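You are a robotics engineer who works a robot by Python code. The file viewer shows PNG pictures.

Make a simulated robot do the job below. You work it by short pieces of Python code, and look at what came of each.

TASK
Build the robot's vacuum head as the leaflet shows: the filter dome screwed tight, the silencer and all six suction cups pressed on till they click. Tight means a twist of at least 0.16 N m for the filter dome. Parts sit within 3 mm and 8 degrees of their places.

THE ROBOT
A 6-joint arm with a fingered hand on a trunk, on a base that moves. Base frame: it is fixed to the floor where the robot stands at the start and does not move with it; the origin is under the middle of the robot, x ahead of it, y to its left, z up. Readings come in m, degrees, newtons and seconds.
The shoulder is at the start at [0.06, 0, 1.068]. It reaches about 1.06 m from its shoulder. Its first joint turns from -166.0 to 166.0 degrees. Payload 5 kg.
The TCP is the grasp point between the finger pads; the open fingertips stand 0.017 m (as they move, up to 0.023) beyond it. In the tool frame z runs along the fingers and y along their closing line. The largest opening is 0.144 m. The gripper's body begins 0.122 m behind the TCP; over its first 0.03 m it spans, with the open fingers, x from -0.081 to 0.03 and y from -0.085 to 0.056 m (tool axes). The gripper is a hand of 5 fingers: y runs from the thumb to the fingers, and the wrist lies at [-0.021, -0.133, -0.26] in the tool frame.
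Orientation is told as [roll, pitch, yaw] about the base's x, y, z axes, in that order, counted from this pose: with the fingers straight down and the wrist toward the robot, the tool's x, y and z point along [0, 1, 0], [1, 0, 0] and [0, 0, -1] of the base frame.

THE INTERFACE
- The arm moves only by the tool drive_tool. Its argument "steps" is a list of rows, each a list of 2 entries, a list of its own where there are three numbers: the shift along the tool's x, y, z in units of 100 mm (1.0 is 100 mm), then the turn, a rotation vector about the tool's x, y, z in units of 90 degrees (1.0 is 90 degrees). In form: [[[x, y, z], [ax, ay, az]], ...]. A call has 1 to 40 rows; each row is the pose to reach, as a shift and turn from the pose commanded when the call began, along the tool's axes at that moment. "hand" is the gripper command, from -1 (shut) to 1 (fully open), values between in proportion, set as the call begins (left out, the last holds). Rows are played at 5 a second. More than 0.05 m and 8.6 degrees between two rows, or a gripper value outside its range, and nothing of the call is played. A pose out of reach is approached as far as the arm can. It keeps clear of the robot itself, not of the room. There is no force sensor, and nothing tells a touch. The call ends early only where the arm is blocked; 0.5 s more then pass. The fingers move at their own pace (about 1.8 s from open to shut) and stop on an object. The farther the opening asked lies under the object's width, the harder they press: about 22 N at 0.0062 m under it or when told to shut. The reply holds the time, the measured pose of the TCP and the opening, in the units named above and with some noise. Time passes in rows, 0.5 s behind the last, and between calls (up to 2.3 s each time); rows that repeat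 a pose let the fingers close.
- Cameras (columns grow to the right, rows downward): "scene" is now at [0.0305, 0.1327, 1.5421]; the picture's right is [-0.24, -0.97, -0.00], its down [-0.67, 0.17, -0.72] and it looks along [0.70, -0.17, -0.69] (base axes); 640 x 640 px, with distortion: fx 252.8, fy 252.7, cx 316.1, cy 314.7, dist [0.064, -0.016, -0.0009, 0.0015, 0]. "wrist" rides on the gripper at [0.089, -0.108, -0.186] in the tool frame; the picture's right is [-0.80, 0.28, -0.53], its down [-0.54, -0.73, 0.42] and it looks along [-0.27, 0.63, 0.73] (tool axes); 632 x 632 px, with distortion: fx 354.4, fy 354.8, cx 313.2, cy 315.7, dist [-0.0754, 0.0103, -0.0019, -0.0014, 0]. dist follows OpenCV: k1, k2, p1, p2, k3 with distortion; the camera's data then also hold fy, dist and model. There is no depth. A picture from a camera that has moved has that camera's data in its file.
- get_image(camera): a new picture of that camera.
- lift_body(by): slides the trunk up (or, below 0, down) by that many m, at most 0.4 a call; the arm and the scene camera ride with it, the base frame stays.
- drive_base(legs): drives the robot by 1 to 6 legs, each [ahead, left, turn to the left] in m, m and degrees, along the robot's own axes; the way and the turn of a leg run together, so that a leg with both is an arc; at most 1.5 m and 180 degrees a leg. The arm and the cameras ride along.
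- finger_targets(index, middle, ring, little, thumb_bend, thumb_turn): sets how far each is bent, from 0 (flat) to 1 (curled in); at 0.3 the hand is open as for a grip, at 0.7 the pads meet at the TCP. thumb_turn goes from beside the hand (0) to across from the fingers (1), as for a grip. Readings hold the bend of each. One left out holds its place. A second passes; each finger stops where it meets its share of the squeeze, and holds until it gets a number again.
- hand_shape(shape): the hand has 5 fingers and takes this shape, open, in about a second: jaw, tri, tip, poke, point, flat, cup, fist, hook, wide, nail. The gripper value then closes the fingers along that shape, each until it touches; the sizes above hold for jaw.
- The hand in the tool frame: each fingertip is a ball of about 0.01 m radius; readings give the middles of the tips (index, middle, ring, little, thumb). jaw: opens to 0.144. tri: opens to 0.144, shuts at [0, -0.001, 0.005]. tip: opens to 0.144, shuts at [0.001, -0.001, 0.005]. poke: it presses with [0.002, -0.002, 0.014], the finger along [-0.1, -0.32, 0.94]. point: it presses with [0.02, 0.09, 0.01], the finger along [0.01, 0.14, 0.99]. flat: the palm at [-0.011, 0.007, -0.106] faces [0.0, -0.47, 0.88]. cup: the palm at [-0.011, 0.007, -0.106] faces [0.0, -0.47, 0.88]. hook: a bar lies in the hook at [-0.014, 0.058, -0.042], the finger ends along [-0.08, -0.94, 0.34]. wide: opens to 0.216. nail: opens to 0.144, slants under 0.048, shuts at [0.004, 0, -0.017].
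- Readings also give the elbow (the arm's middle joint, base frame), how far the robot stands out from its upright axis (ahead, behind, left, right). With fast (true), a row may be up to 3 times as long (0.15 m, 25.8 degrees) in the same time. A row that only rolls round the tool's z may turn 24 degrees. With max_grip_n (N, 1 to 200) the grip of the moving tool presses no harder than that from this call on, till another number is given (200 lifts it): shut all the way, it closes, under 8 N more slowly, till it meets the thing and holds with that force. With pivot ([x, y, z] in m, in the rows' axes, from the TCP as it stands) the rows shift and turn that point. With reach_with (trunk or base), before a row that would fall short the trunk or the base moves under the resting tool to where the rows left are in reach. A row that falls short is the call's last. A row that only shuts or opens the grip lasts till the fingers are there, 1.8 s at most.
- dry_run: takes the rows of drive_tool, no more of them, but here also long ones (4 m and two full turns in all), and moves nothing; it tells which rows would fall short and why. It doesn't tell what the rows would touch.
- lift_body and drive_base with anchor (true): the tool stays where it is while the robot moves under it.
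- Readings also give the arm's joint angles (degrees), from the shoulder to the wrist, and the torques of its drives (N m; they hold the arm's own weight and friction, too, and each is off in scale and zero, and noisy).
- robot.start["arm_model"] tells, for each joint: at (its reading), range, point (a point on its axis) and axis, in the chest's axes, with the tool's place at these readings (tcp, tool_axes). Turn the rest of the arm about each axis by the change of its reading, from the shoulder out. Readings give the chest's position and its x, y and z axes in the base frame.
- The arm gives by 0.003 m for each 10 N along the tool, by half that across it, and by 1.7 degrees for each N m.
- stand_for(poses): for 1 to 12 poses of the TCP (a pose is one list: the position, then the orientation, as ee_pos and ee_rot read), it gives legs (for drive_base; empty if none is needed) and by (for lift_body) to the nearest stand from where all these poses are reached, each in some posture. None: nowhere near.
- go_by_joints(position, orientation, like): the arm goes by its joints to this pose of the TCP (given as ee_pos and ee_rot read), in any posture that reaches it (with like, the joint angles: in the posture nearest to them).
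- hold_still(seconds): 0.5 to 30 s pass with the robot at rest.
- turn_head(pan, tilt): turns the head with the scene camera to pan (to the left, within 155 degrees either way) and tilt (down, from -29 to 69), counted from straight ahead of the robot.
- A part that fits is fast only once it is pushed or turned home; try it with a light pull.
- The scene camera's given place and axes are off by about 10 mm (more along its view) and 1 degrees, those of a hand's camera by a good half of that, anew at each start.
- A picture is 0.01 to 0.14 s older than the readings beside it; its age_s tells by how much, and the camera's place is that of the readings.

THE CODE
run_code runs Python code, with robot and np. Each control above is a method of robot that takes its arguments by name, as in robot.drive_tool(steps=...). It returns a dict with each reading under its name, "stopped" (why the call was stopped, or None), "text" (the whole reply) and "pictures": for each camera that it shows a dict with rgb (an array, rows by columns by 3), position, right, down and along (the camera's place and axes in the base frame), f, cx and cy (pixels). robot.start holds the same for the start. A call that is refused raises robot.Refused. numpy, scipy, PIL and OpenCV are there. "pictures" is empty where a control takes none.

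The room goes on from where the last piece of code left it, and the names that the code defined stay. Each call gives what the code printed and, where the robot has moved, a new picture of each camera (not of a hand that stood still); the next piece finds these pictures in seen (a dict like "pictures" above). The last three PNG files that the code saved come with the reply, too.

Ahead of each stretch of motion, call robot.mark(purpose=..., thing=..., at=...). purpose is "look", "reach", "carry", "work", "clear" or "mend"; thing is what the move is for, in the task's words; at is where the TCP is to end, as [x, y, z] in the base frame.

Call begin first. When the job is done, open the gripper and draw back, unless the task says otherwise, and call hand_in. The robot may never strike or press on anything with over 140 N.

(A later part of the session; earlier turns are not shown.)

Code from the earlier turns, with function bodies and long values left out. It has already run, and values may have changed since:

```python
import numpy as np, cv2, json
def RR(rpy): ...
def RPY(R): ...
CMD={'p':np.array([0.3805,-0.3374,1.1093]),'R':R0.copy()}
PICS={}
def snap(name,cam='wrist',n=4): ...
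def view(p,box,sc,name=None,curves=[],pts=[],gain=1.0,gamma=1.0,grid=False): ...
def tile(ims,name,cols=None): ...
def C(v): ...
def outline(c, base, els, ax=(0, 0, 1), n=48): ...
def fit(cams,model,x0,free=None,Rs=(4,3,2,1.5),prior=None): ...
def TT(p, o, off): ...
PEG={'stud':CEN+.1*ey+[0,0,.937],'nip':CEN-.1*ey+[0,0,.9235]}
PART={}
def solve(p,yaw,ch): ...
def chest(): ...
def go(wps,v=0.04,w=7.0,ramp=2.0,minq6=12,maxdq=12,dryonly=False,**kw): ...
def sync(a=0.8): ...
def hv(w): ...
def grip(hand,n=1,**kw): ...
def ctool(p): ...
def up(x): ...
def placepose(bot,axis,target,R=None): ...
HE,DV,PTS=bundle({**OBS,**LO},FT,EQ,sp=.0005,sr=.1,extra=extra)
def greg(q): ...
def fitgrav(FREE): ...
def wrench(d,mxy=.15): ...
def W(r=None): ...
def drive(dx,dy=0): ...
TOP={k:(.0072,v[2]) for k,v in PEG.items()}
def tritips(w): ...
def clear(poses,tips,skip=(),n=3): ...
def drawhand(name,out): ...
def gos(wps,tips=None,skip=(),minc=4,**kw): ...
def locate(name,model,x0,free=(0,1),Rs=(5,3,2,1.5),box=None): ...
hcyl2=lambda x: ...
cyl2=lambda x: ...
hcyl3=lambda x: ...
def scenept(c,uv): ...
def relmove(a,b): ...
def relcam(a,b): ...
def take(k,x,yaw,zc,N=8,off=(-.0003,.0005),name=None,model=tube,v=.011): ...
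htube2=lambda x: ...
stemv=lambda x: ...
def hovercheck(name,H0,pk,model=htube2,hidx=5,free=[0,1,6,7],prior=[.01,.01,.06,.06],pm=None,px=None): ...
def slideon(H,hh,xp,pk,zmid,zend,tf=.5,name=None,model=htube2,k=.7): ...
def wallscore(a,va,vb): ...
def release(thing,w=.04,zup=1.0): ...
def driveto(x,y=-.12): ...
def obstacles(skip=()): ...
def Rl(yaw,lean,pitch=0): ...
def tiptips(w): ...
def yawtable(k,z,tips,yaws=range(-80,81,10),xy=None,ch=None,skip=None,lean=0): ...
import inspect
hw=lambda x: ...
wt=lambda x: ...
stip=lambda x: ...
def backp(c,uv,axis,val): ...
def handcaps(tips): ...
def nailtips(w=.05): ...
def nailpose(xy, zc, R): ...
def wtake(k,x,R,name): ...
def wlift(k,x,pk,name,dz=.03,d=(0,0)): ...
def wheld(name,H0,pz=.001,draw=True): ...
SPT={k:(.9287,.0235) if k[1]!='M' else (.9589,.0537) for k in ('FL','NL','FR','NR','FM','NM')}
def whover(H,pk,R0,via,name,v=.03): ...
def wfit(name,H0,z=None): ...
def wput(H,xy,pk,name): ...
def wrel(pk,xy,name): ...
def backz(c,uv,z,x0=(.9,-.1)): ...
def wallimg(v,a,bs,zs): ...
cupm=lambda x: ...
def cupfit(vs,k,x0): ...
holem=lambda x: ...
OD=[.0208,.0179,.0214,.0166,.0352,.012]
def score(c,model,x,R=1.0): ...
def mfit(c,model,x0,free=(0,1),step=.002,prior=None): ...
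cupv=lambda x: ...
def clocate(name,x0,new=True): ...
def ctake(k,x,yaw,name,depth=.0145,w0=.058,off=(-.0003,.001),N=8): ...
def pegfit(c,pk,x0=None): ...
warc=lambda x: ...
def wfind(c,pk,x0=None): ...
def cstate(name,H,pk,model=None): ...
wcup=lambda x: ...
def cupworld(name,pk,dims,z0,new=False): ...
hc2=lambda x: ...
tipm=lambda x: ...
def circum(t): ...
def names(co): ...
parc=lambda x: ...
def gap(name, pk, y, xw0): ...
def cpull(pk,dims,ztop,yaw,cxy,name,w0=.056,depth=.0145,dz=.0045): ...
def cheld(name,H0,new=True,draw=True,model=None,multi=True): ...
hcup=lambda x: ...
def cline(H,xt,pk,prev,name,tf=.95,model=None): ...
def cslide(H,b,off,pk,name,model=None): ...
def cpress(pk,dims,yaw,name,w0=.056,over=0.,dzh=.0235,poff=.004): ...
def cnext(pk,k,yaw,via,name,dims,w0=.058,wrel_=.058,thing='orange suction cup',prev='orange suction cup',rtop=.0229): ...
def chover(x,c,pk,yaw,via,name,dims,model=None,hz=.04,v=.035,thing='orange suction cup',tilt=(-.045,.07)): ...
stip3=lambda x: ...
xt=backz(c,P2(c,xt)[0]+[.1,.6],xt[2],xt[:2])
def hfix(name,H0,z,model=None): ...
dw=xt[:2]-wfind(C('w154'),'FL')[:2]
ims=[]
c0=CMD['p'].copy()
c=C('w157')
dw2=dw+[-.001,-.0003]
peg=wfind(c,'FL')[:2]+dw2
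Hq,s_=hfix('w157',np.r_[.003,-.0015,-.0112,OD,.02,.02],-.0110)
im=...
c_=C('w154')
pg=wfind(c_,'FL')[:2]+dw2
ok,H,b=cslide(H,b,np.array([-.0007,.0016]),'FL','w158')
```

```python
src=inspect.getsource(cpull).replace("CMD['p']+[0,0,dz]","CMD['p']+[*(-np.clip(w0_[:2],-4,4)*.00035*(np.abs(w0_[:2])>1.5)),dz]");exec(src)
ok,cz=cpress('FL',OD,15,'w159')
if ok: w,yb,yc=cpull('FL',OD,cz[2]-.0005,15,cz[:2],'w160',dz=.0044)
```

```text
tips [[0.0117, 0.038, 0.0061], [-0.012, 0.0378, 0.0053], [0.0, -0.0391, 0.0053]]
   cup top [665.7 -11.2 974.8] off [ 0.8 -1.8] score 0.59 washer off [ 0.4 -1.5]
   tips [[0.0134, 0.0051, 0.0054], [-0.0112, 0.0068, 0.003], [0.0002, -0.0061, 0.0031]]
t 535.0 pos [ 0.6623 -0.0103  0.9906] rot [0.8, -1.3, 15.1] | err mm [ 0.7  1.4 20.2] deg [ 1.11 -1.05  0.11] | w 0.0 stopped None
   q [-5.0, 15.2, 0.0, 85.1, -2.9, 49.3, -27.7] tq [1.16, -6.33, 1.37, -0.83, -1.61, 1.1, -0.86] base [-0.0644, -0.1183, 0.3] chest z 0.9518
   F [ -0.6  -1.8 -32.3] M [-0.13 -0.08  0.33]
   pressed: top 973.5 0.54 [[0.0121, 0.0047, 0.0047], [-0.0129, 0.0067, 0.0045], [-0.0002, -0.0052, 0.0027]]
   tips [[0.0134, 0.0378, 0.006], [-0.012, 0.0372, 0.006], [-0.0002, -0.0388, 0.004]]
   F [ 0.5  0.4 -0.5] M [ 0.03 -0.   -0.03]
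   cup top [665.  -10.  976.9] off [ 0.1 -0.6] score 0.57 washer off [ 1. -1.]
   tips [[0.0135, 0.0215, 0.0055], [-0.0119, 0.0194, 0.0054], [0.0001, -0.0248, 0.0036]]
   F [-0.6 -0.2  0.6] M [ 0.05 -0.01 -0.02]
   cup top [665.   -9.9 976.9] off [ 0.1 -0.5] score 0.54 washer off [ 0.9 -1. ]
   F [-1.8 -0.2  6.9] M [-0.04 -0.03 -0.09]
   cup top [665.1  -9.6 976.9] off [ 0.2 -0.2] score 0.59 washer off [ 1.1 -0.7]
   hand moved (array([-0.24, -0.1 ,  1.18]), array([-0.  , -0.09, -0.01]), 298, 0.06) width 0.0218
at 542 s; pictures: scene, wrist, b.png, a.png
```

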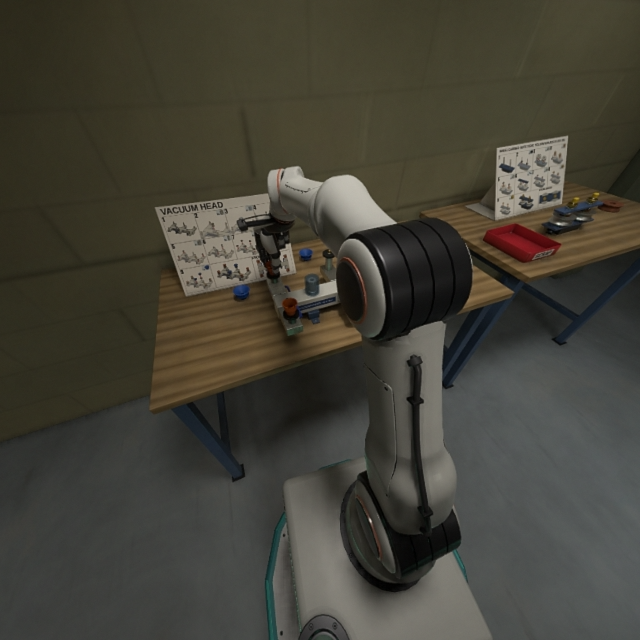

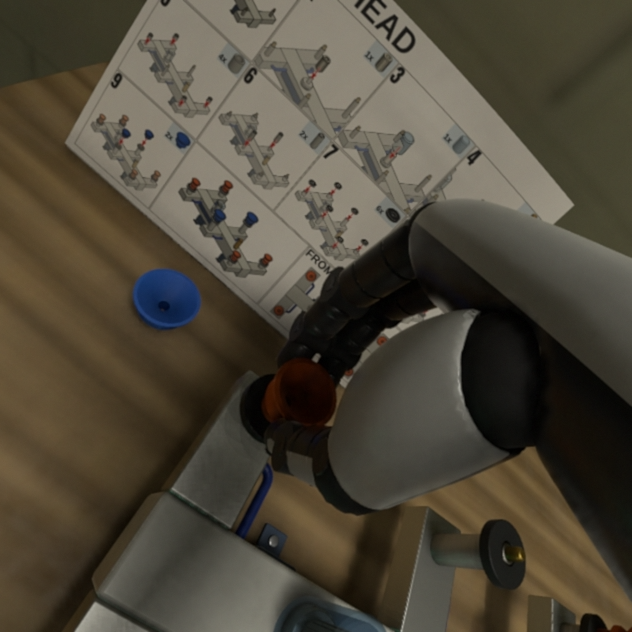

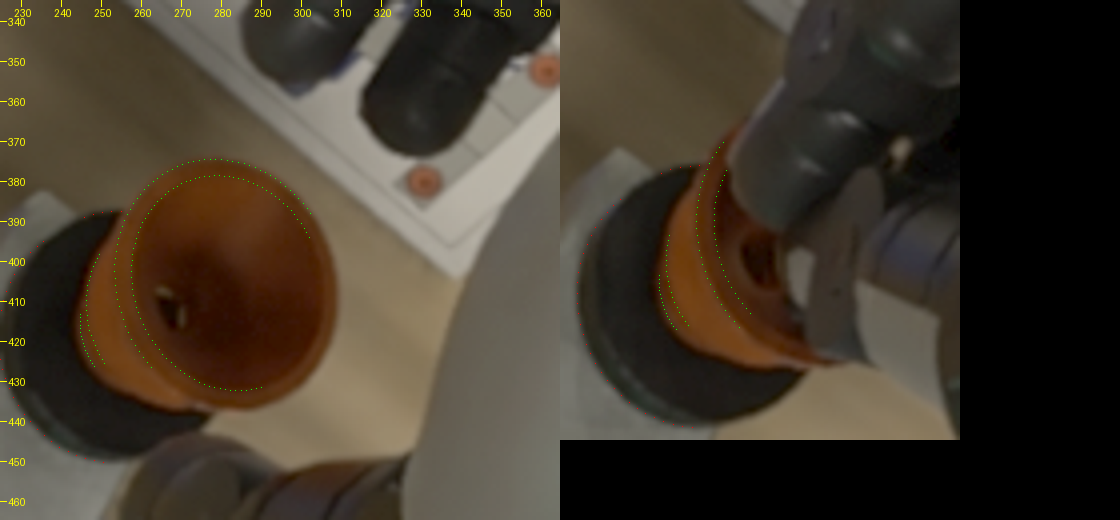

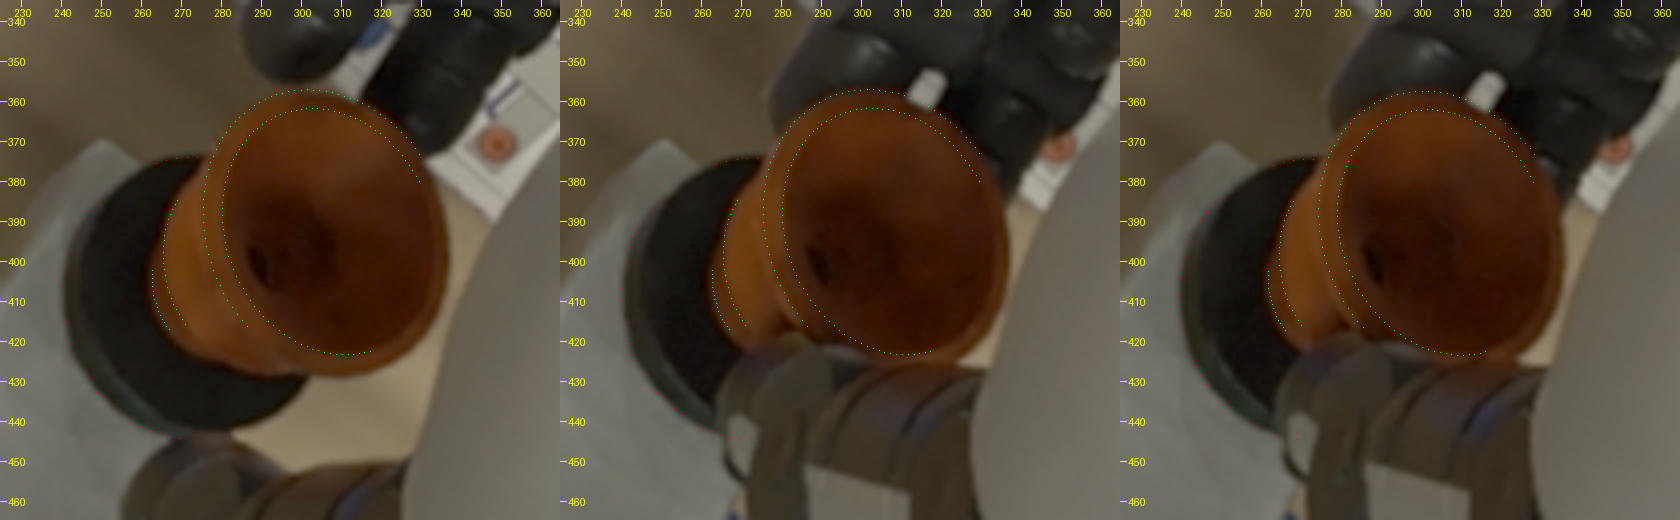

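```python
TOP['FL']=(.0229,.977)
BD=[.0293,.026,.0212,.0229,.035,.012]
bcup=lambda x:(x[:3],[('c',0,x[3]),('c',0,x[4]),('c',-.018,.0051)])
for v in ('w160','w157','w154'):
    y,s_,e=mfit(C(v),bcup,np.r_[PART['b1'],BD]);print(v,(y[:3]*1e3).round(1),round(s_,2))
for v in ('w100','w101','w106','w108'):
    y,e=fit([C(v)],lambda x:(x[:3],[('c',0,x[3]),('c',0,x[4]),('c',-x[5],x[6],-40,40),('c',-x[7],x[8])]),np.r_[.897,-.168,PART['b2'][2],.0293,.026,.0212,.0229,.018,.0051],free=[0,1,3,4,6,7,8],Rs=(4,3,2,1.5));print(v,(y*1e3).round(1),round(e,2))
for d in (.012,.005): yawtable('b1',.8545-d+.005,tritips(.074),yaws=range(-10,81,10))
yawtable('b1',.905,tritips(.074),yaws=range(-10,81,10))
for yw in (0,10,20,30,40):
    q,e=solve(PEG['NM']+[0,0,.07],yw,chest());print(yw,q.round())
```

```text
w160 [713.6 110.2 854.4] 0.7
w157 [712.7 110.5 854.4] 0.69
w154 [712.9 110.6 854.4] 0.67
w100 [ 897.6 -167.1  854.8   29.3   26.1   21.2   23.3   18.2    5.2] 0.12
w101 [ 897.5 -167.9  854.8   29.2   26.1   21.2   23.4   18.1    5.2] 0.11
w106 [ 896.4 -168.2  854.8   29.1   25.9   21.2   22.9   18.     5.1] 0.1
w108 [ 897.2 -168.1  854.8   29.2   26.1   21.2   23.2   18.1    5.1] 0.13
b1 0 -10:17leaflet.0 0:18leaflet.0 10:18leaflet.2 20:17leaflet.2 30:18leaflet.2 40:17FL.14 50:15FL.14 60:17FL.14 70:22FL.14 80:22arm.10
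b1 0 -10:21leaflet.0 0:21leaflet.0 10:21leaflet.2 20:21leaflet.2 30:22leaflet.2 40:20FL.14 50:19FL.14 60:21FL.14 70:24arm.10 80:24arm.10
b1 0 -10:42FL.6 0:44FL.6 10:47leaflet.2 20:46leaflet.2 30:47FL.10 40:39FL.10 50:34FL.10 60:31FL.10 70:29FL.10 80:31FL.10
0 [ 20. -11.   0. 106.  -0.  59. -43.]
10 [ 23.  -8.   0. 104.   6.  65. -59.]
20 [ 25.  -6.   0. 101.  10.  71. -74.]
30 [ 27.  -2.   0.  97.  11.  79. -88.]
40 [  28.    1.    0.   93.   10.   87. -100.]
at 542 s; pictures: none, as the robot has not moved
```

```python
BD=[.0292,.026,.0212,.0231,.035,.012];PART['b1'][:2]=[.7128,.1105]
cupv0=cupv
cupv=lambda x:(x[:3],[('c',0,x[3]),('c',0,x[4]),('c',-.0181,.0051)])
robot.mark(purpose='clear',thing='orange suction cup',at=[*CMD['p'][:2],1.015])
r=grip(hv(.074),quiet=True,max_grip_n=30);sync()
p=PART['b1'];robot.mark(purpose='reach',thing='blue suction cup',at=[*p[:2],.847]);c0=CMD['p'].copy();hp=np.r_[p[:2],.905]
r=gos([(c0+[0,0,.05],None,.018),(hp+[-.004,.005,.105],(0,0,15),.03),(hp,(0,0,15),.02)],skip=['b1'],tips=tritips(.074));sync()
x,c=clocate('w161',np.r_[p,BD])
```

```text
tips [[0.0125, 0.0468, 0.0058], [-0.0119, 0.0474, 0.0048], [-0.0002, -0.0493, 0.0042]]
   clear [('FL', 13, 0), ('leaflet', 46, 2), ('arm', 53, 8)]
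t 546.9 pos [0.7135 0.1097 0.9039] rot [-0.2, -0.1, 15.2] | err mm [ 0.7 -0.8 -1.1] deg [-0.17 -0.15  0.2 ] | w 0.0735 stopped None
   q [-16.3, 29.9, 0.0, 75.7, -12.8, 43.4, -9.0] tq [0.45, -32.96, 0.69, -18.5, 0.02, -1.71, 0.06] base [-0.0644, -0.1183, 0.3] chest z 0.951
   found [712.2 109.2 854.4] moved [-0.6 -1.3  0. ] score 0.49 0.14 tool [-0.  -1.2 49.6]
at 547 s; pictures: scene, wrist, a.png
```

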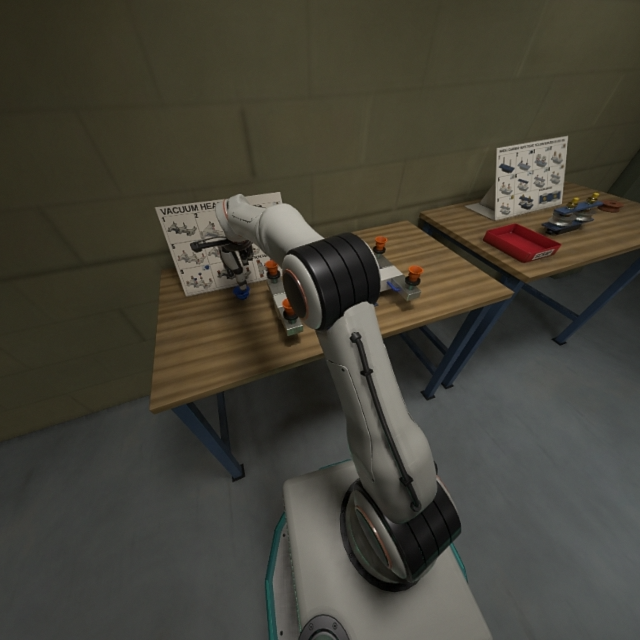

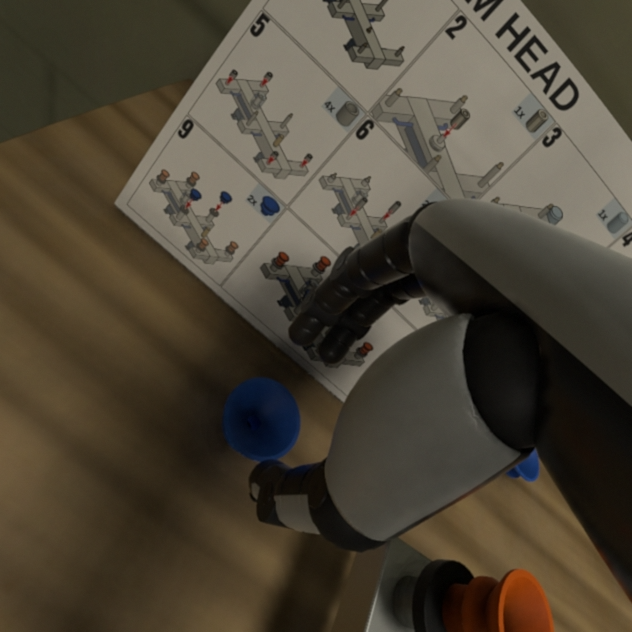

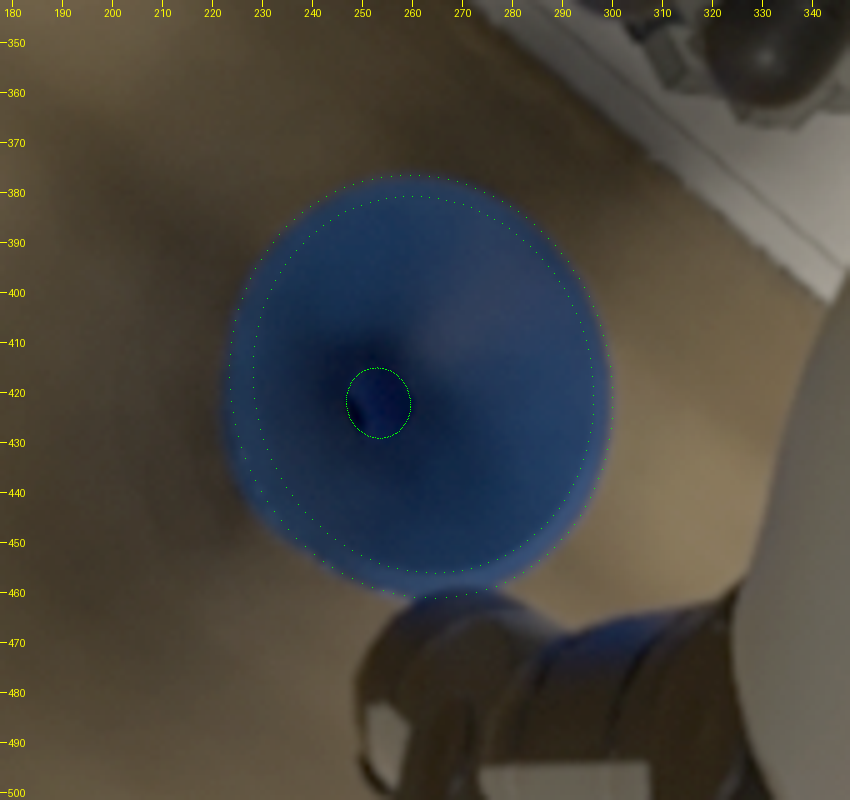

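```python
x,c=ctake('b1',x,15,'w162',depth=.0125,w0=.074,off=(0,0))
```

```text
clear [('leaflet', 17, 2), ('FL', 24, 13), ('arm', 43, 6)]
t 548.7 pos [0.7129 0.1109 0.8479] rot [-0.2, 0.0, 14.5] | err mm [0.7 1.7 1. ] deg [-0.19 -0.05 -0.5 ] | w 0.0735 stopped None
   q [-16.4, 32.3, 0.0, 80.1, -11.8, 35.6, -5.4] tq [0.23, -33.07, 1.38, -18.31, 0.03, -1.88, 0.05] base [-0.0644, -0.1183, 0.3] chest z 0.9509
   F [0.  0.5 0.1] M [-0.08 -0.04 -0.04]
   found [712.5 109.3 854.4] moved [0.2 0.2 0. ] score 0.31 0.13 tool [-1.  -0.3 -6.6]
t 550.6 pos [0.713  0.1109 0.8483] rot [-0.3, 0.0, 14.5] | err mm [0.6 0.8 0.7] deg [-0.09 -0.05 -0.11] | w 0.039 stopped None
   q [-16.4, 32.3, 0.0, 80.1, -11.8, 35.5, -5.4] tq [0.69, -33.19, 1.28, -18.52, 0.06, -1.71, -0.01] base [-0.0644, -0.1183, 0.3] chest z 0.9509
   tips [[0.0129, 0.0281, 0.0061], [-0.0123, 0.0256, 0.0046], [0.0003, -0.0333, 0.0036]]
   F [-0.8 -0.2  0.8] M [-0.01  0.02  0.02]
   found [713.6 109.2 854.4] moved [ 1.1 -0.1  0. ] score 0.23 0.09 tool [-1.3  0.7 -6.2]
at 551 s; pictures: scene, wrist, a.png
```

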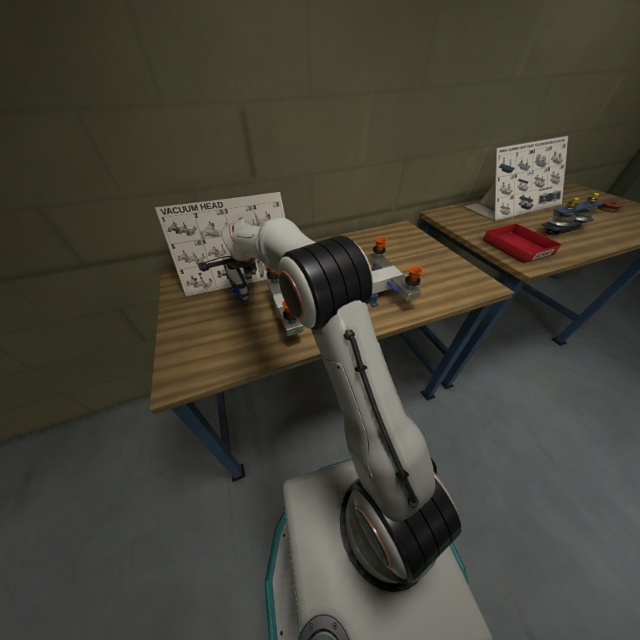

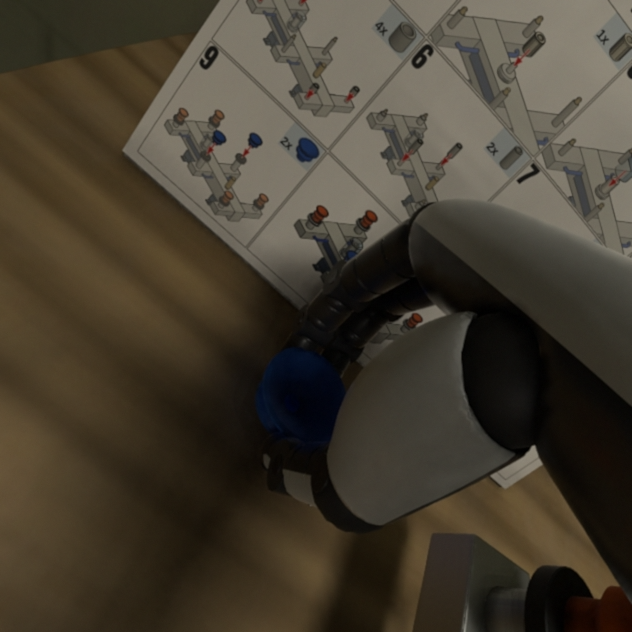

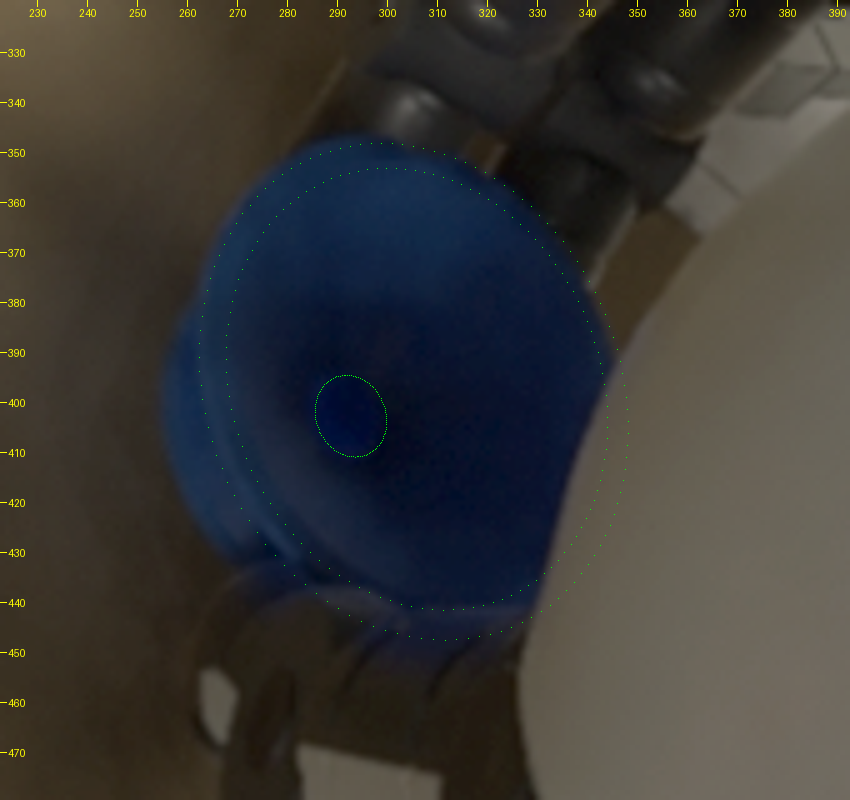

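```python
hblue=lambda x:(x[:3],[('c',0,x[3],-185,10),('c',0,x[4],-190,40),('c',-x[5],x[6],-45,15),('c',-.0181,.0051)],up(x))
H0=np.r_[c['TR'].T@(x[:3]-c['T']),BD,0,0];H0[2]-=.001
Hp=cheld('w162',H0,new=False,model=hblue,draw=False)
robot.mark(purpose='carry',thing='blue suction cup',at=[*PEG['NM'][:2],PEG['NM'][2]+.02])
pp,R=placepose(Hp[:3]-up(Hp)*Hp[7],up(Hp),PEG['NM']+[0,0,.062],RR((0,0,5)));c0=CMD['p'].copy()
r=gos([(c0+[0,0,.02],None,.012),(c0+[-.025,.005,.15],None,.03),([.62,.03,1.07],None,.04),(pp+[.02,.04,.006],R,.042),(pp,R,.018)],skip=['NM']);sync();print([r['fingertips'][i] for i in (0,1,4)],circum(r['fingertips']))
H=cheld('w163',Hp,draw=False,model=hblue);c=C('w163');xt=pegfit(c,'NM')
view(c,(200,335,355,465),6,'a.png',curves=[outline(ctool(PICS['w163']),*hblue(H),n=120)[0],(outline(c,*stip3(xt),n=80)[0],'red')],gamma=.55,grid=True)
```

```text
H [  0.9  -1.2 -11.8] [-2.   5.3] bot [ 2.2 -4.4 23. ] at tips [ 1.5 -2.8] score 0.35 0.15 w 0.039
   clear [('FL', 27, 13), ('leaflet', 34, 3), ('arm', 49, 6)]
t 555.8 pos [ 0.4938 -0.2324  1.0639] rot [-1.9, -5.1, 4.9] | err mm [ 2.2 -0.2 -0.6] deg [ 0.09  0.23 -0.18] | w 0.0378 stopped None
   q [22.5, -13.4, 0.0, 107.7, 7.4, 56.7, -52.3] tq [0.89, -14.41, 1.45, -18.85, 1.38, -1.25, -0.04] base [-0.0644, -0.1183, 0.3] chest z 0.9515
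[[0.0122, 0.0263, 0.0056], [-0.0117, 0.0258, 0.0053], [-0.0003, -0.0328, 0.0043]] (array([ 0.0008, -0.0022]), np.float64(0.0306519389010825), np.float64(0.005066666666666666))
   H [  0.5   0.3 -10.1] [-2.1  4.4] bot [ 1.8 -2.4 24.8] at tips [ 1.1 -0.9] score 0.44 0.12 w 0.0378
   tip [ 1.31 -0.27] 0.42 washer [ 2.02 -0.44] 0.09
at 556 s; pictures: scene, wrist, a.png
```

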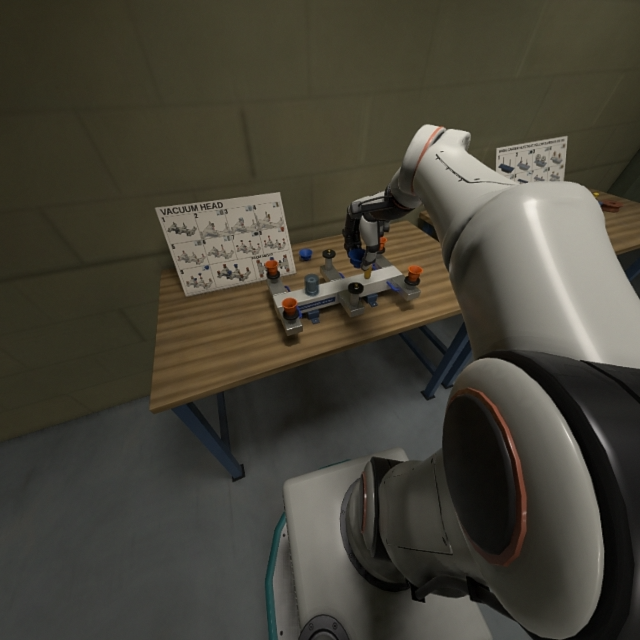

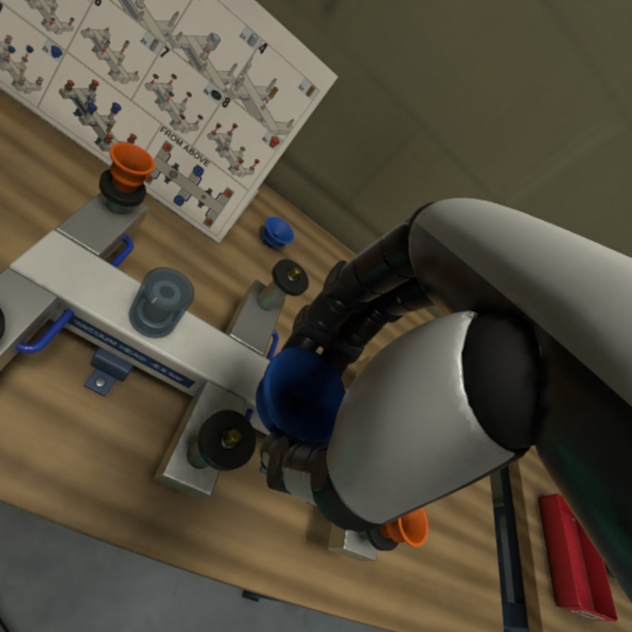

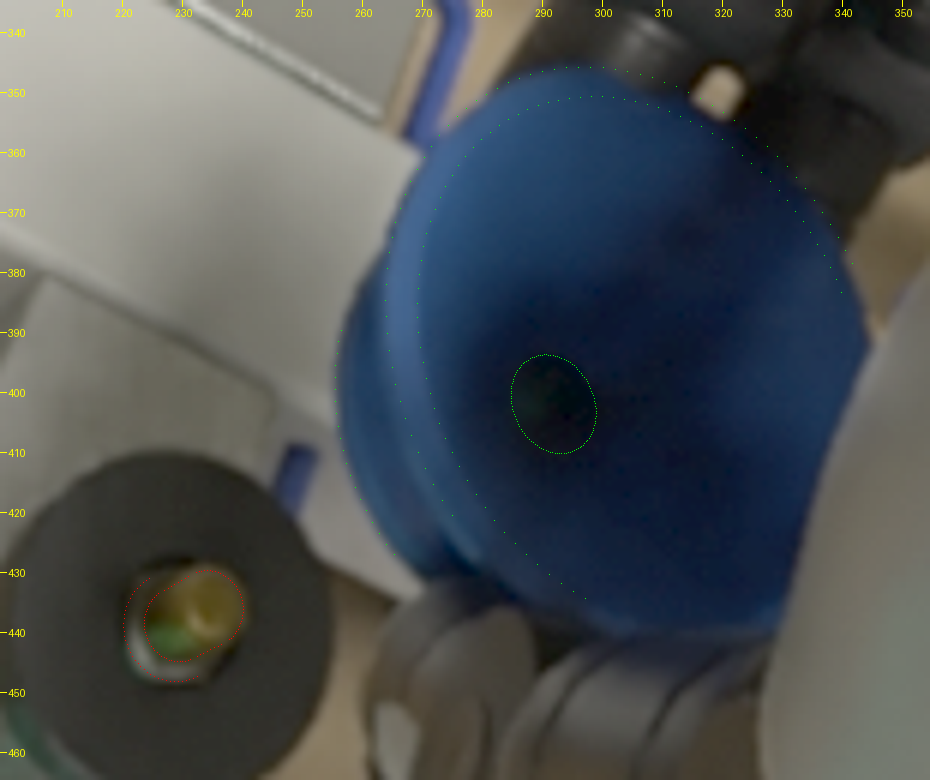

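```python
def cline(H,xt,pk,prev,name,tf=.95,model=None,z=-.0103):
    cp=C(prev);dw=xt[:2]-wfind(cp,pk)[:2];H,s_=hfix(prev,H,z,model);bot=H[:3]-up(H)*H[7]
    pp,R=placepose(bot,up(H[-2:]*tf),np.r_[xt[:2],PEG[pk][2]+.004])
    r=go([(pp+[0,0,.005],R,.012),(pp,R,.006)],ramp=1.5,w=2.0);W();snap(name,n=10)
    H2,s_=hfix(name,H,z,model);c=C(name);xw=wfind(c,pk,np.r_[xt[:2]-dw,SPT[pk][0]+.0074]);peg=xw[:2]+dw;bot2=H2[:3]-up(H2)*H2[7]
    b=c['T']+c['TR']@(.3*bot+.7*bot2);off=b[:2]-peg
    print('   bot',(bot*1e3).round(1),(bot2*1e3).round(1),round(s_,2),'foot',(b*1e3).round(1),'peg',(peg*1e3).round(1),'off',(off*1e3).round(2),'by readings',((b[:2]-xt[:2])*1e3).round(2),'lean',np.degrees((c['TR']@up(H2))[:2]).round(1))
    try:
        c2=relcam(prev,name);b2=c2['T']+c2['TR']@(.3*bot+.7*bot2);print('   by flow',(b2*1e3).round(1),((b2[:2]-xt[:2])*1e3).round(2));DV.pop(name)
    except Exception as e_: print(e_)
    view(c,(215,335,355,465),6,'a.png',curves=[outline(ctool(PICS[name]),*(model or hcup)(H2),n=120)[0],(outline(c,*warc(xw),n=80)[0],'red')],gamma=.55,grid=True)
    return H2,b,off
H,b,off=cline(H,xt,'NM','w163','w164',model=hblue)
```

```text
t 557.5 pos [ 0.4904 -0.2336  1.0071] rot [-2.1, -4.3, 5.1] | err mm [-0.9 -1.4 -0.7] deg [-0.22 -0.09  0.1 ] | w 0.0384 stopped None
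   q [22.4, -12.8, 0.0, 114.8, 11.7, 49.0, -53.8] tq [0.64, -15.84, 1.56, -19.26, 1.39, -1.11, 0.04] base [-0.0644, -0.1183, 0.3] chest z 0.9515
   F [-0.6  0.4  1.4] M [ 0.01 -0.03  0.02]
   bot [ 1.8 -2.5 24.6] [ 2.8 -3.4 24.5] 0.42 foot [ 488.4 -231.4  982.4] peg [ 489.4 -231.4] off [-1.02 -0.04] by readings [-2.09 -0.13] lean [ 1.3 -1.3]
   by flow [ 453.4 -237.6  969. ] [-37.16  -6.31]
at 557 s; pictures: scene, wrist, a.png
```

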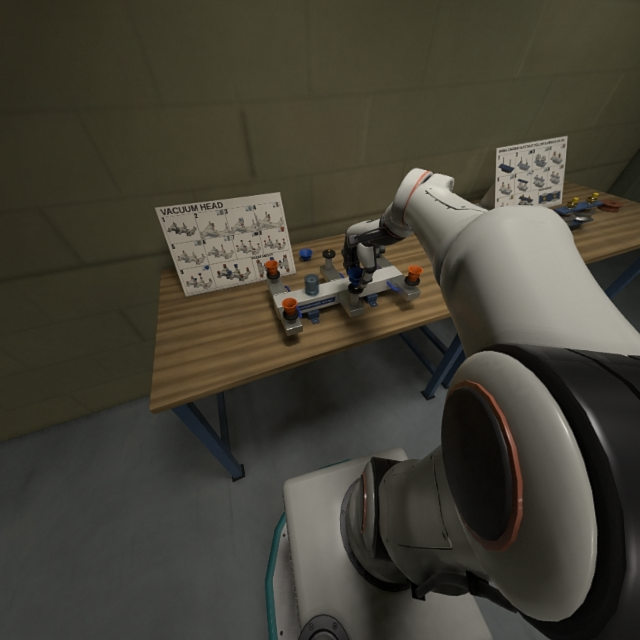

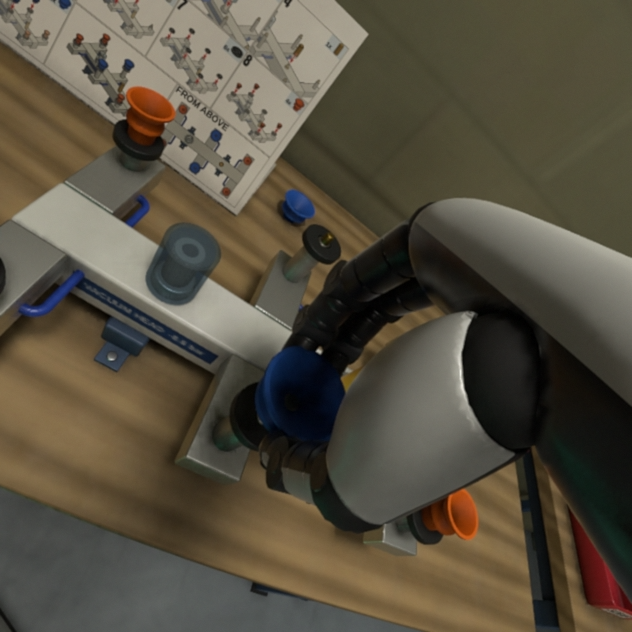

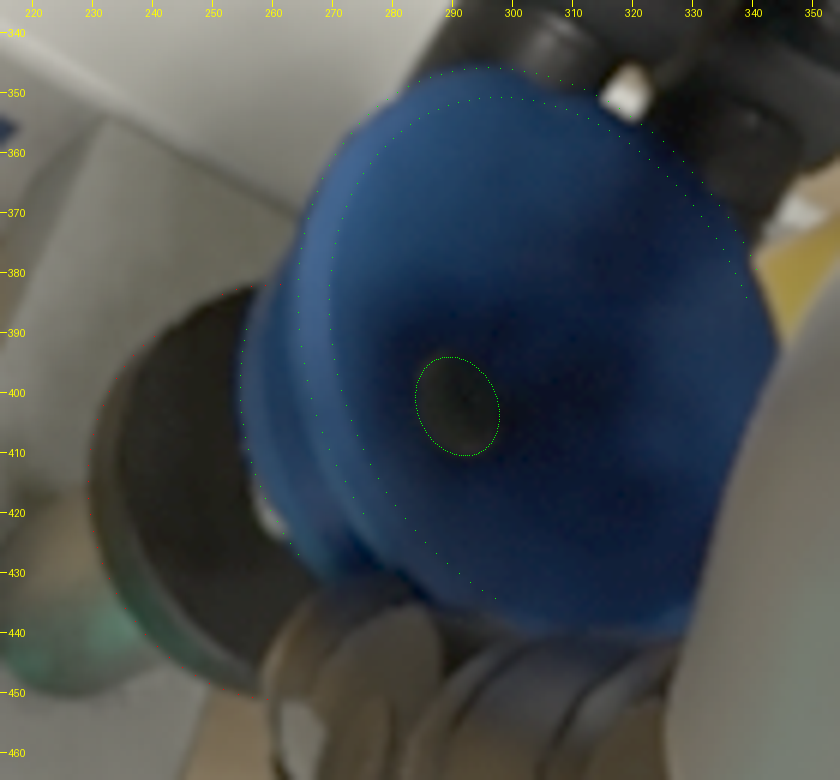

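```python
ok,H,b=cslide(H,b,np.array([-.0014,.0001]),'NM','w165',model=hblue)
```

```text
F [ 2.5  0.8 -5. ] M [-0.03  0.04  0.02]
CHECK
   H [  0.8  -0.6 -11.5] [-4.4  5.5] bot [ 3.5 -3.9 23.3] at tips [ 2.1 -2.2] score 0.45 0.12 w 0.0389
   foot [ 489.2 -230.   978.9] off [0. 1.] under tip 0.2 lean [ 1.4 -2.2] T-cmd [-0.9 -0.2  3. ]
at 558 s; pictures: scene, wrist, a.png
```

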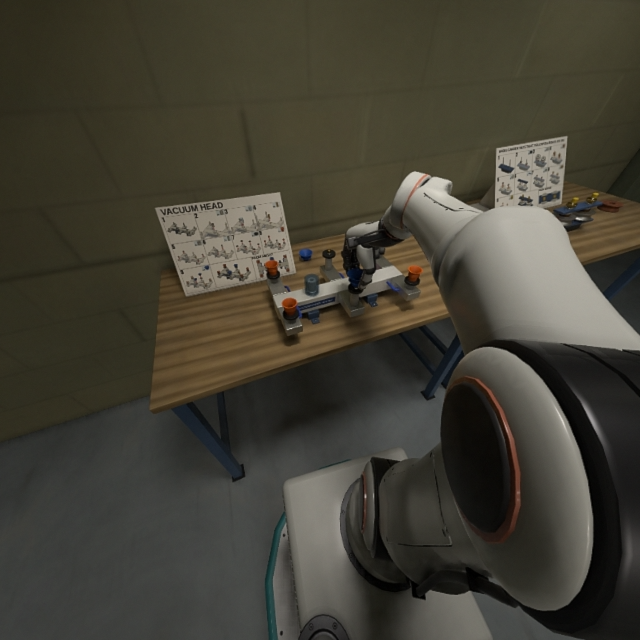

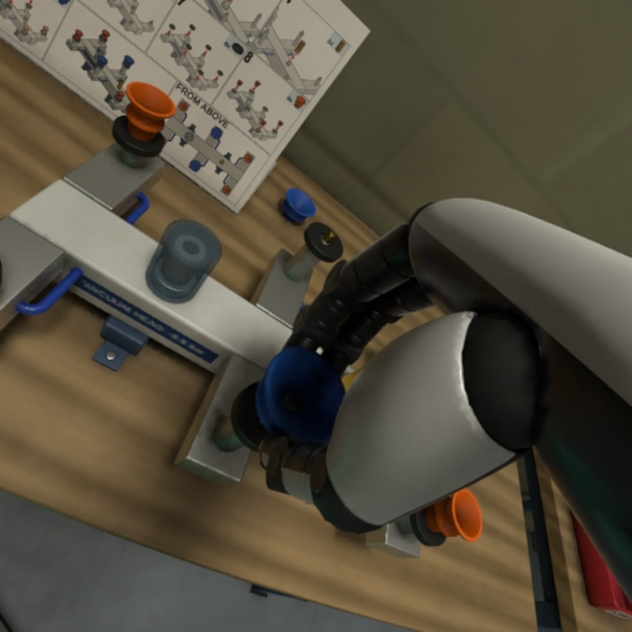

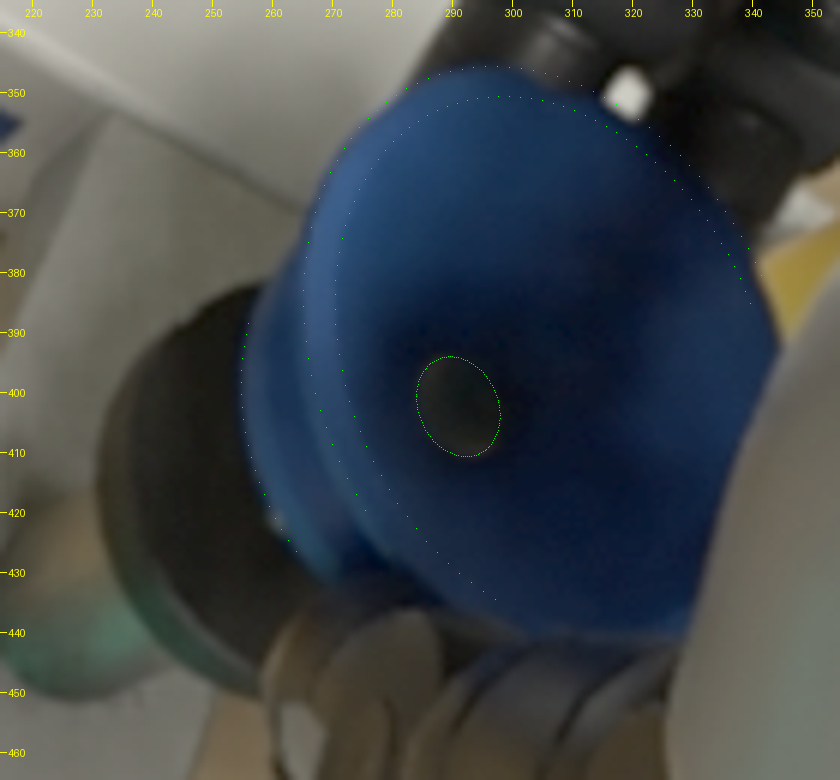

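```python
dw=xt[:2]-wfind(C('w163'),'NM')[:2];ims=[];snap('w165',n=16)
for v in ('w164','w165'):
    c=C(v);xw=wfind(c,'NM',np.r_[xt[:2]-dw,.9663]);peg=xw[:2]+dw
    for z in (-.009,-.0103,-.0115):
        Hq,s_=hfix(v,H,z,hblue);b=c['T']+c['TR']@(Hq[:3]-up(Hq)*Hq[7])
        print(v,z,(Hq[:2]*1e3).round(1),np.degrees(Hq[-2:]).round(1),round(s_,2),'foot',(b*1e3).round(1),'peg',(peg*1e3).round(1),'off',((b[:2]-peg)*1e3).round(2),'lean',np.degrees((c['TR']@up(Hq))[:2]).round(1))
    ims.append(view(c,(225,375,305,455),9,curves=[outline(ctool(PICS[v]),*hblue(Hq),n=120)[0],(outline(c,*stip3(np.r_[peg,PEG['NM'][2]]),n=80)[0],'red'),(outline(c,*warc(xw),n=80)[0],'yellow')],gamma=.45,grid=True))
tile(ims,'a.png');print(relmove('w164','w165'),PICS['w164']['tips'][[0,1,4]],PICS['w165']['tips'][[0,1,4]],dw)
```

```text
w164 -0.009 [0.3 0.6] [-3.4  5.1] 0.37 foot [ 489.2 -231.5  981.2] peg [ 489.4 -231.4] off [-0.27 -0.15] lean [ 0.9 -1.3]
w164 -0.0103 [ 0.8 -0. ] [-3.5  5.5] 0.41 foot [ 488.2 -231.1  982.4] peg [ 489.4 -231.4] off [-1.28  0.31] lean [ 1.3 -1.3]
w164 -0.0115 [ 1.1 -0.7] [-3.9  4.9] 0.43 foot [ 487.6 -230.5  983.6] peg [ 489.4 -231.4] off [-1.83  0.88] lean [ 0.8 -1.8]
w165 -0.009 [0.1 0.8] [-4.3  5.5] 0.42 foot [ 490.9 -230.7  976.5] peg [ 489.5 -230.6] off [ 1.37 -0.18] lean [ 1.3 -2.1]
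w165 -0.0103 [0.5 0.1] [-4.6  5.2] 0.42 foot [ 490.2 -230.2  977.8] peg [ 489.5 -230.6] off [0.68 0.34] lean [ 1.  -2.4]
w165 -0.0115 [ 0.8 -0.6] [-4.9  4.9] 0.44 foot [ 489.5 -229.8  978.9] peg [ 489.5 -230.6] off [0.02 0.8 ] lean [ 0.8 -2.7]
(array([ 1.67, -0.34, -4.78]), array([-0.1 , -0.08,  0.  ]), 280, 0.04) [[ 0.0122  0.0263  0.0056]
 [-0.0117  0.0258  0.0053]
 [ 0.0008 -0.0321  0.0049]] [[ 0.0122  0.0263  0.0056]
 [-0.0115  0.0239  0.0049]
 [ 0.0008 -0.0321  0.0049]] [-0.0007  0.0001]
at 558 s; pictures: a.png
```

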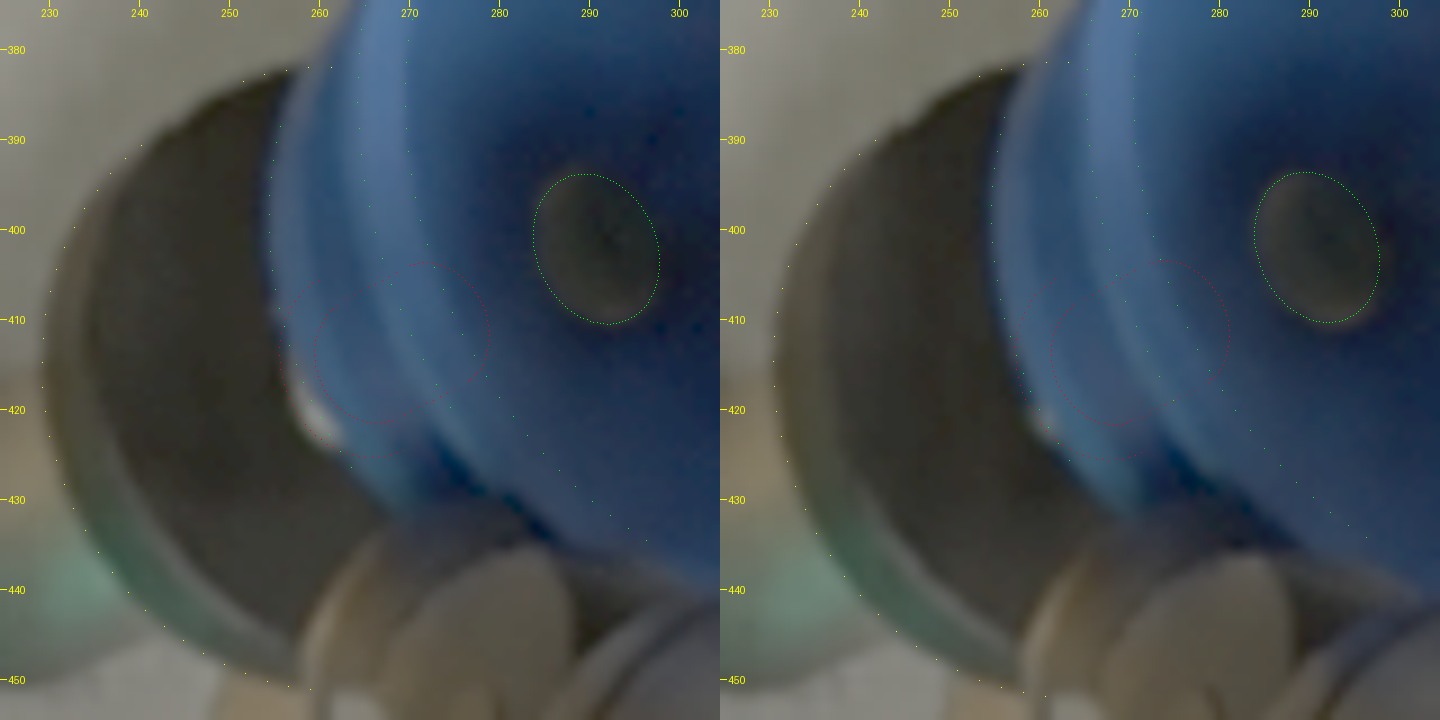

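```python
H,_=hfix('w165',H,-.0103,hblue);bot=H[:3]-up(H)*H[7];foot=CMD['p']+CMD['R']@bot
pp,R=placepose(bot,up(H),foot+[-.0012,-.0002,0]);print(RPY(R),pp-CMD['p'])
r=go([(pp,R,.002),(pp+[0,0,-.002],R,.002)],ramp=1.0,w=1.5);w=W();H,b=cstate('w166',H,'NM',model=hblue)
```

```text
[-4.5972 -5.1453  5.2026] [-0.0017  0.0009  0.0001]
t 559.4 pos [ 0.4914 -0.2319  0.9968] rot [-4.4, -5.3, 5.4] | err mm [ 0.6 -0.5 -0.7] deg [ 0.21 -0.14  0.22] | w 0.0388 stopped None
   q [21.1, -13.9, 0.0, 117.6, 11.6, 44.3, -52.4] tq [0.45, -14.31, 1.31, -19.03, 1.26, -1.28, 0.03] base [-0.0643, -0.1183, 0.3] chest z 0.9514
   F [0.5 0.5 0.1] M [0.04 0.01 0.06]
   H [  0.7  -0.1 -10.4] [-4.3  4.7] bot [ 3.3 -3.  24.4] at tips [ 1.9 -1.4] score 0.37 0.16 w 0.0388
   foot [ 490.  -230.8  971.9] off [0.7 0.2] under tip 7.1 lean [-0.6  0.1] T-cmd [-0.  -0.7 -0.9]
at 559 s; pictures: scene, wrist, a.png
```

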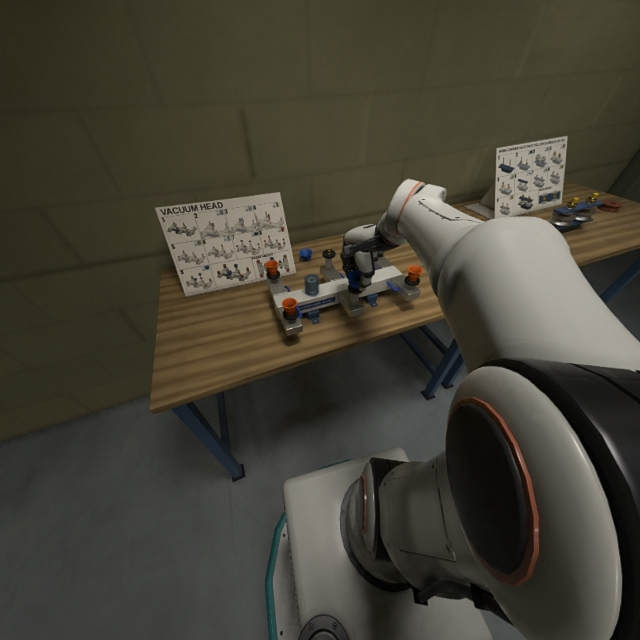

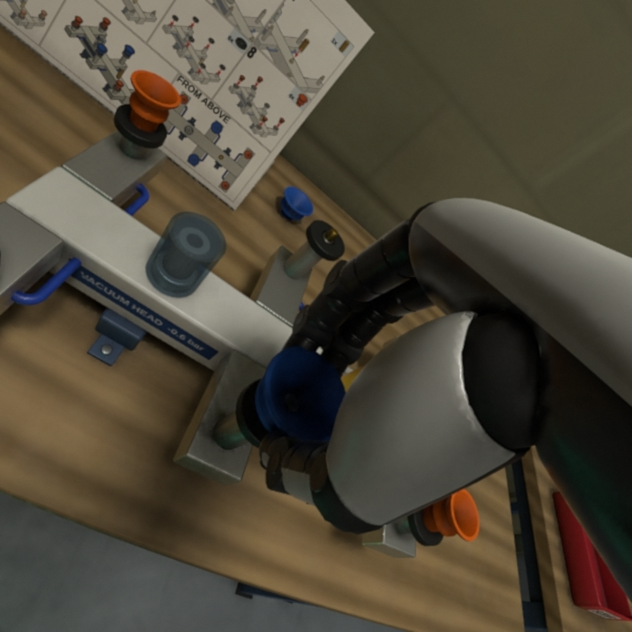

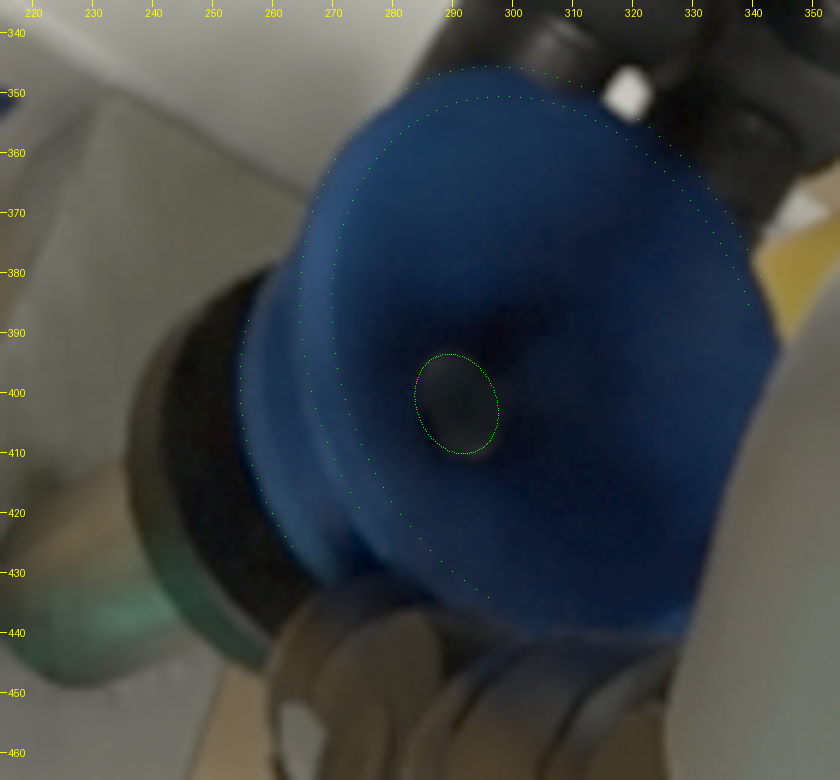

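```python
wcup=lambda x:(x[:3],[('c',0,x[3],-170,20),('c',0,x[4],-180,60),('c',-x[5],x[6],-35,12),('c',-.0181,.0051)])
parc=lambda x:(x[:3],[('c',0,x[3],-90,25),('c',0,x[4],-80,25),('c',-x[5],x[6],-30,12)])
def bpress(pk,yaw,name,dims=BD,w0=.074,zc=None):
    zs=PEG[pk][2]+.0255;Rp=RR((0,0,yaw));cxy=PEG[pk][:2]
    robot.mark(purpose='work',thing='blue suction cup',at=[*cxy,zs+.007])
    r=grip(hv(w0),quiet=True);sync()
    pa=TT([*cxy,zs+.0235],Rp,[0,.004,.005])
    r=go([(CMD['p']+[0,0,.018],None,.012),(pa,Rp,.012)],ramp=1.3,quiet=True);sync()
    y,i0=cupworld(name+'a',pk,dims,zs,new=True);xw0=wfind(C(name+'a'),pk)
    if abs(y[2]-zs)>.004 or np.linalg.norm(y[:2]-cxy)>.003: i0.save('a.png');print('CHECK');return False,y
    r=grip(-1,max_grip_n=30,quiet=True);cxy=.7*y[:2]+.3*cxy;P=lambda z:TT([*cxy,z],Rp,[0,.004,.0057])
    if zc is None:
        z=zs-.006;r=go([(P(zs+.006),Rp,.007),(P(z),Rp,.004)],ramp=1.2);w=W()
        if w[2]>-3: i0.save('a.png');print('CHECK no touch');return False,y
        z-=(37+w[2])*.00056;print('   end',z-zs);r=go([(P(z),Rp,.004)],ramp=1.2)
    else: r=go([(P(zs+.004),Rp,.007),(P(zs+zc),Rp,.004)],ramp=1.2)
    w=W();y1,s_,im=gap(name,pk,y,xw0);print('   pressed: top',round(y1[2]*1e3,1),round(s_,2),[r['fingertips'][j] for j in (0,1,4)]);tile([i0,im],'b.png')
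    return w[2]<-31,np.r_[cxy,zs]
ok,cz=bpress('NM',5,'w167')
```

```text
tips [[0.0119, 0.0467, 0.0057], [-0.0116, 0.0473, 0.0056], [0.0003, -0.0484, 0.0043]]
   cup top [ 489.4 -232.  1005.4] off [ 0.2 -1. ] score 0.54 washer off [ 1.3 -1. ]
   tips [[0.0112, 0.0052, 0.0067], [-0.0115, 0.0058, 0.0046], [-0.0002, -0.0093, 0.0037]]
t 567.6 pos [ 0.487  -0.2319  1.0136] rot [-0.5, -0.5, 5.0] | err mm [1.7 0.2 9.3] deg [-0.45 -0.54 -0.  ] | w 0.0 stopped None
   q [22.2, -10.4, 0.0, 110.6, 7.1, 55.3, -52.2] tq [1.81, -6.54, 1.66, -7.4, -0.71, -0.3, -0.38] base [-0.0644, -0.1183, 0.3] chest z 0.9507
   F [ -0.6  -1.8 -20.7] M [ 0.02 -0.12  0.03]
   end -0.015130767944524282
t 568.6 pos [ 0.4876 -0.2317  1.0139] rot [-0.7, -1.1, 5.2] | err mm [ 2.3  0.4 18.8] deg [-0.6  -1.16  0.19] | w 0.0 stopped None
   q [22.2, -10.6, 0.0, 111.1, 7.7, 54.4, -52.3] tq [0.87, 1.05, 1.84, 1.16, -2.02, 0.98, -0.5] base [-0.0643, -0.1184, 0.3] chest z 0.9507
   F [ -1.9  -0.5 -36.2] M [-0.13 -0.07 -0.07]
   pressed: top 1005.7 0.54 [[0.0105, 0.0027, 0.0041], [-0.0133, 0.0026, 0.0022], [-0.0001, -0.0072, 0.0039]]
at 569 s; pictures: scene, wrist, b.png
```

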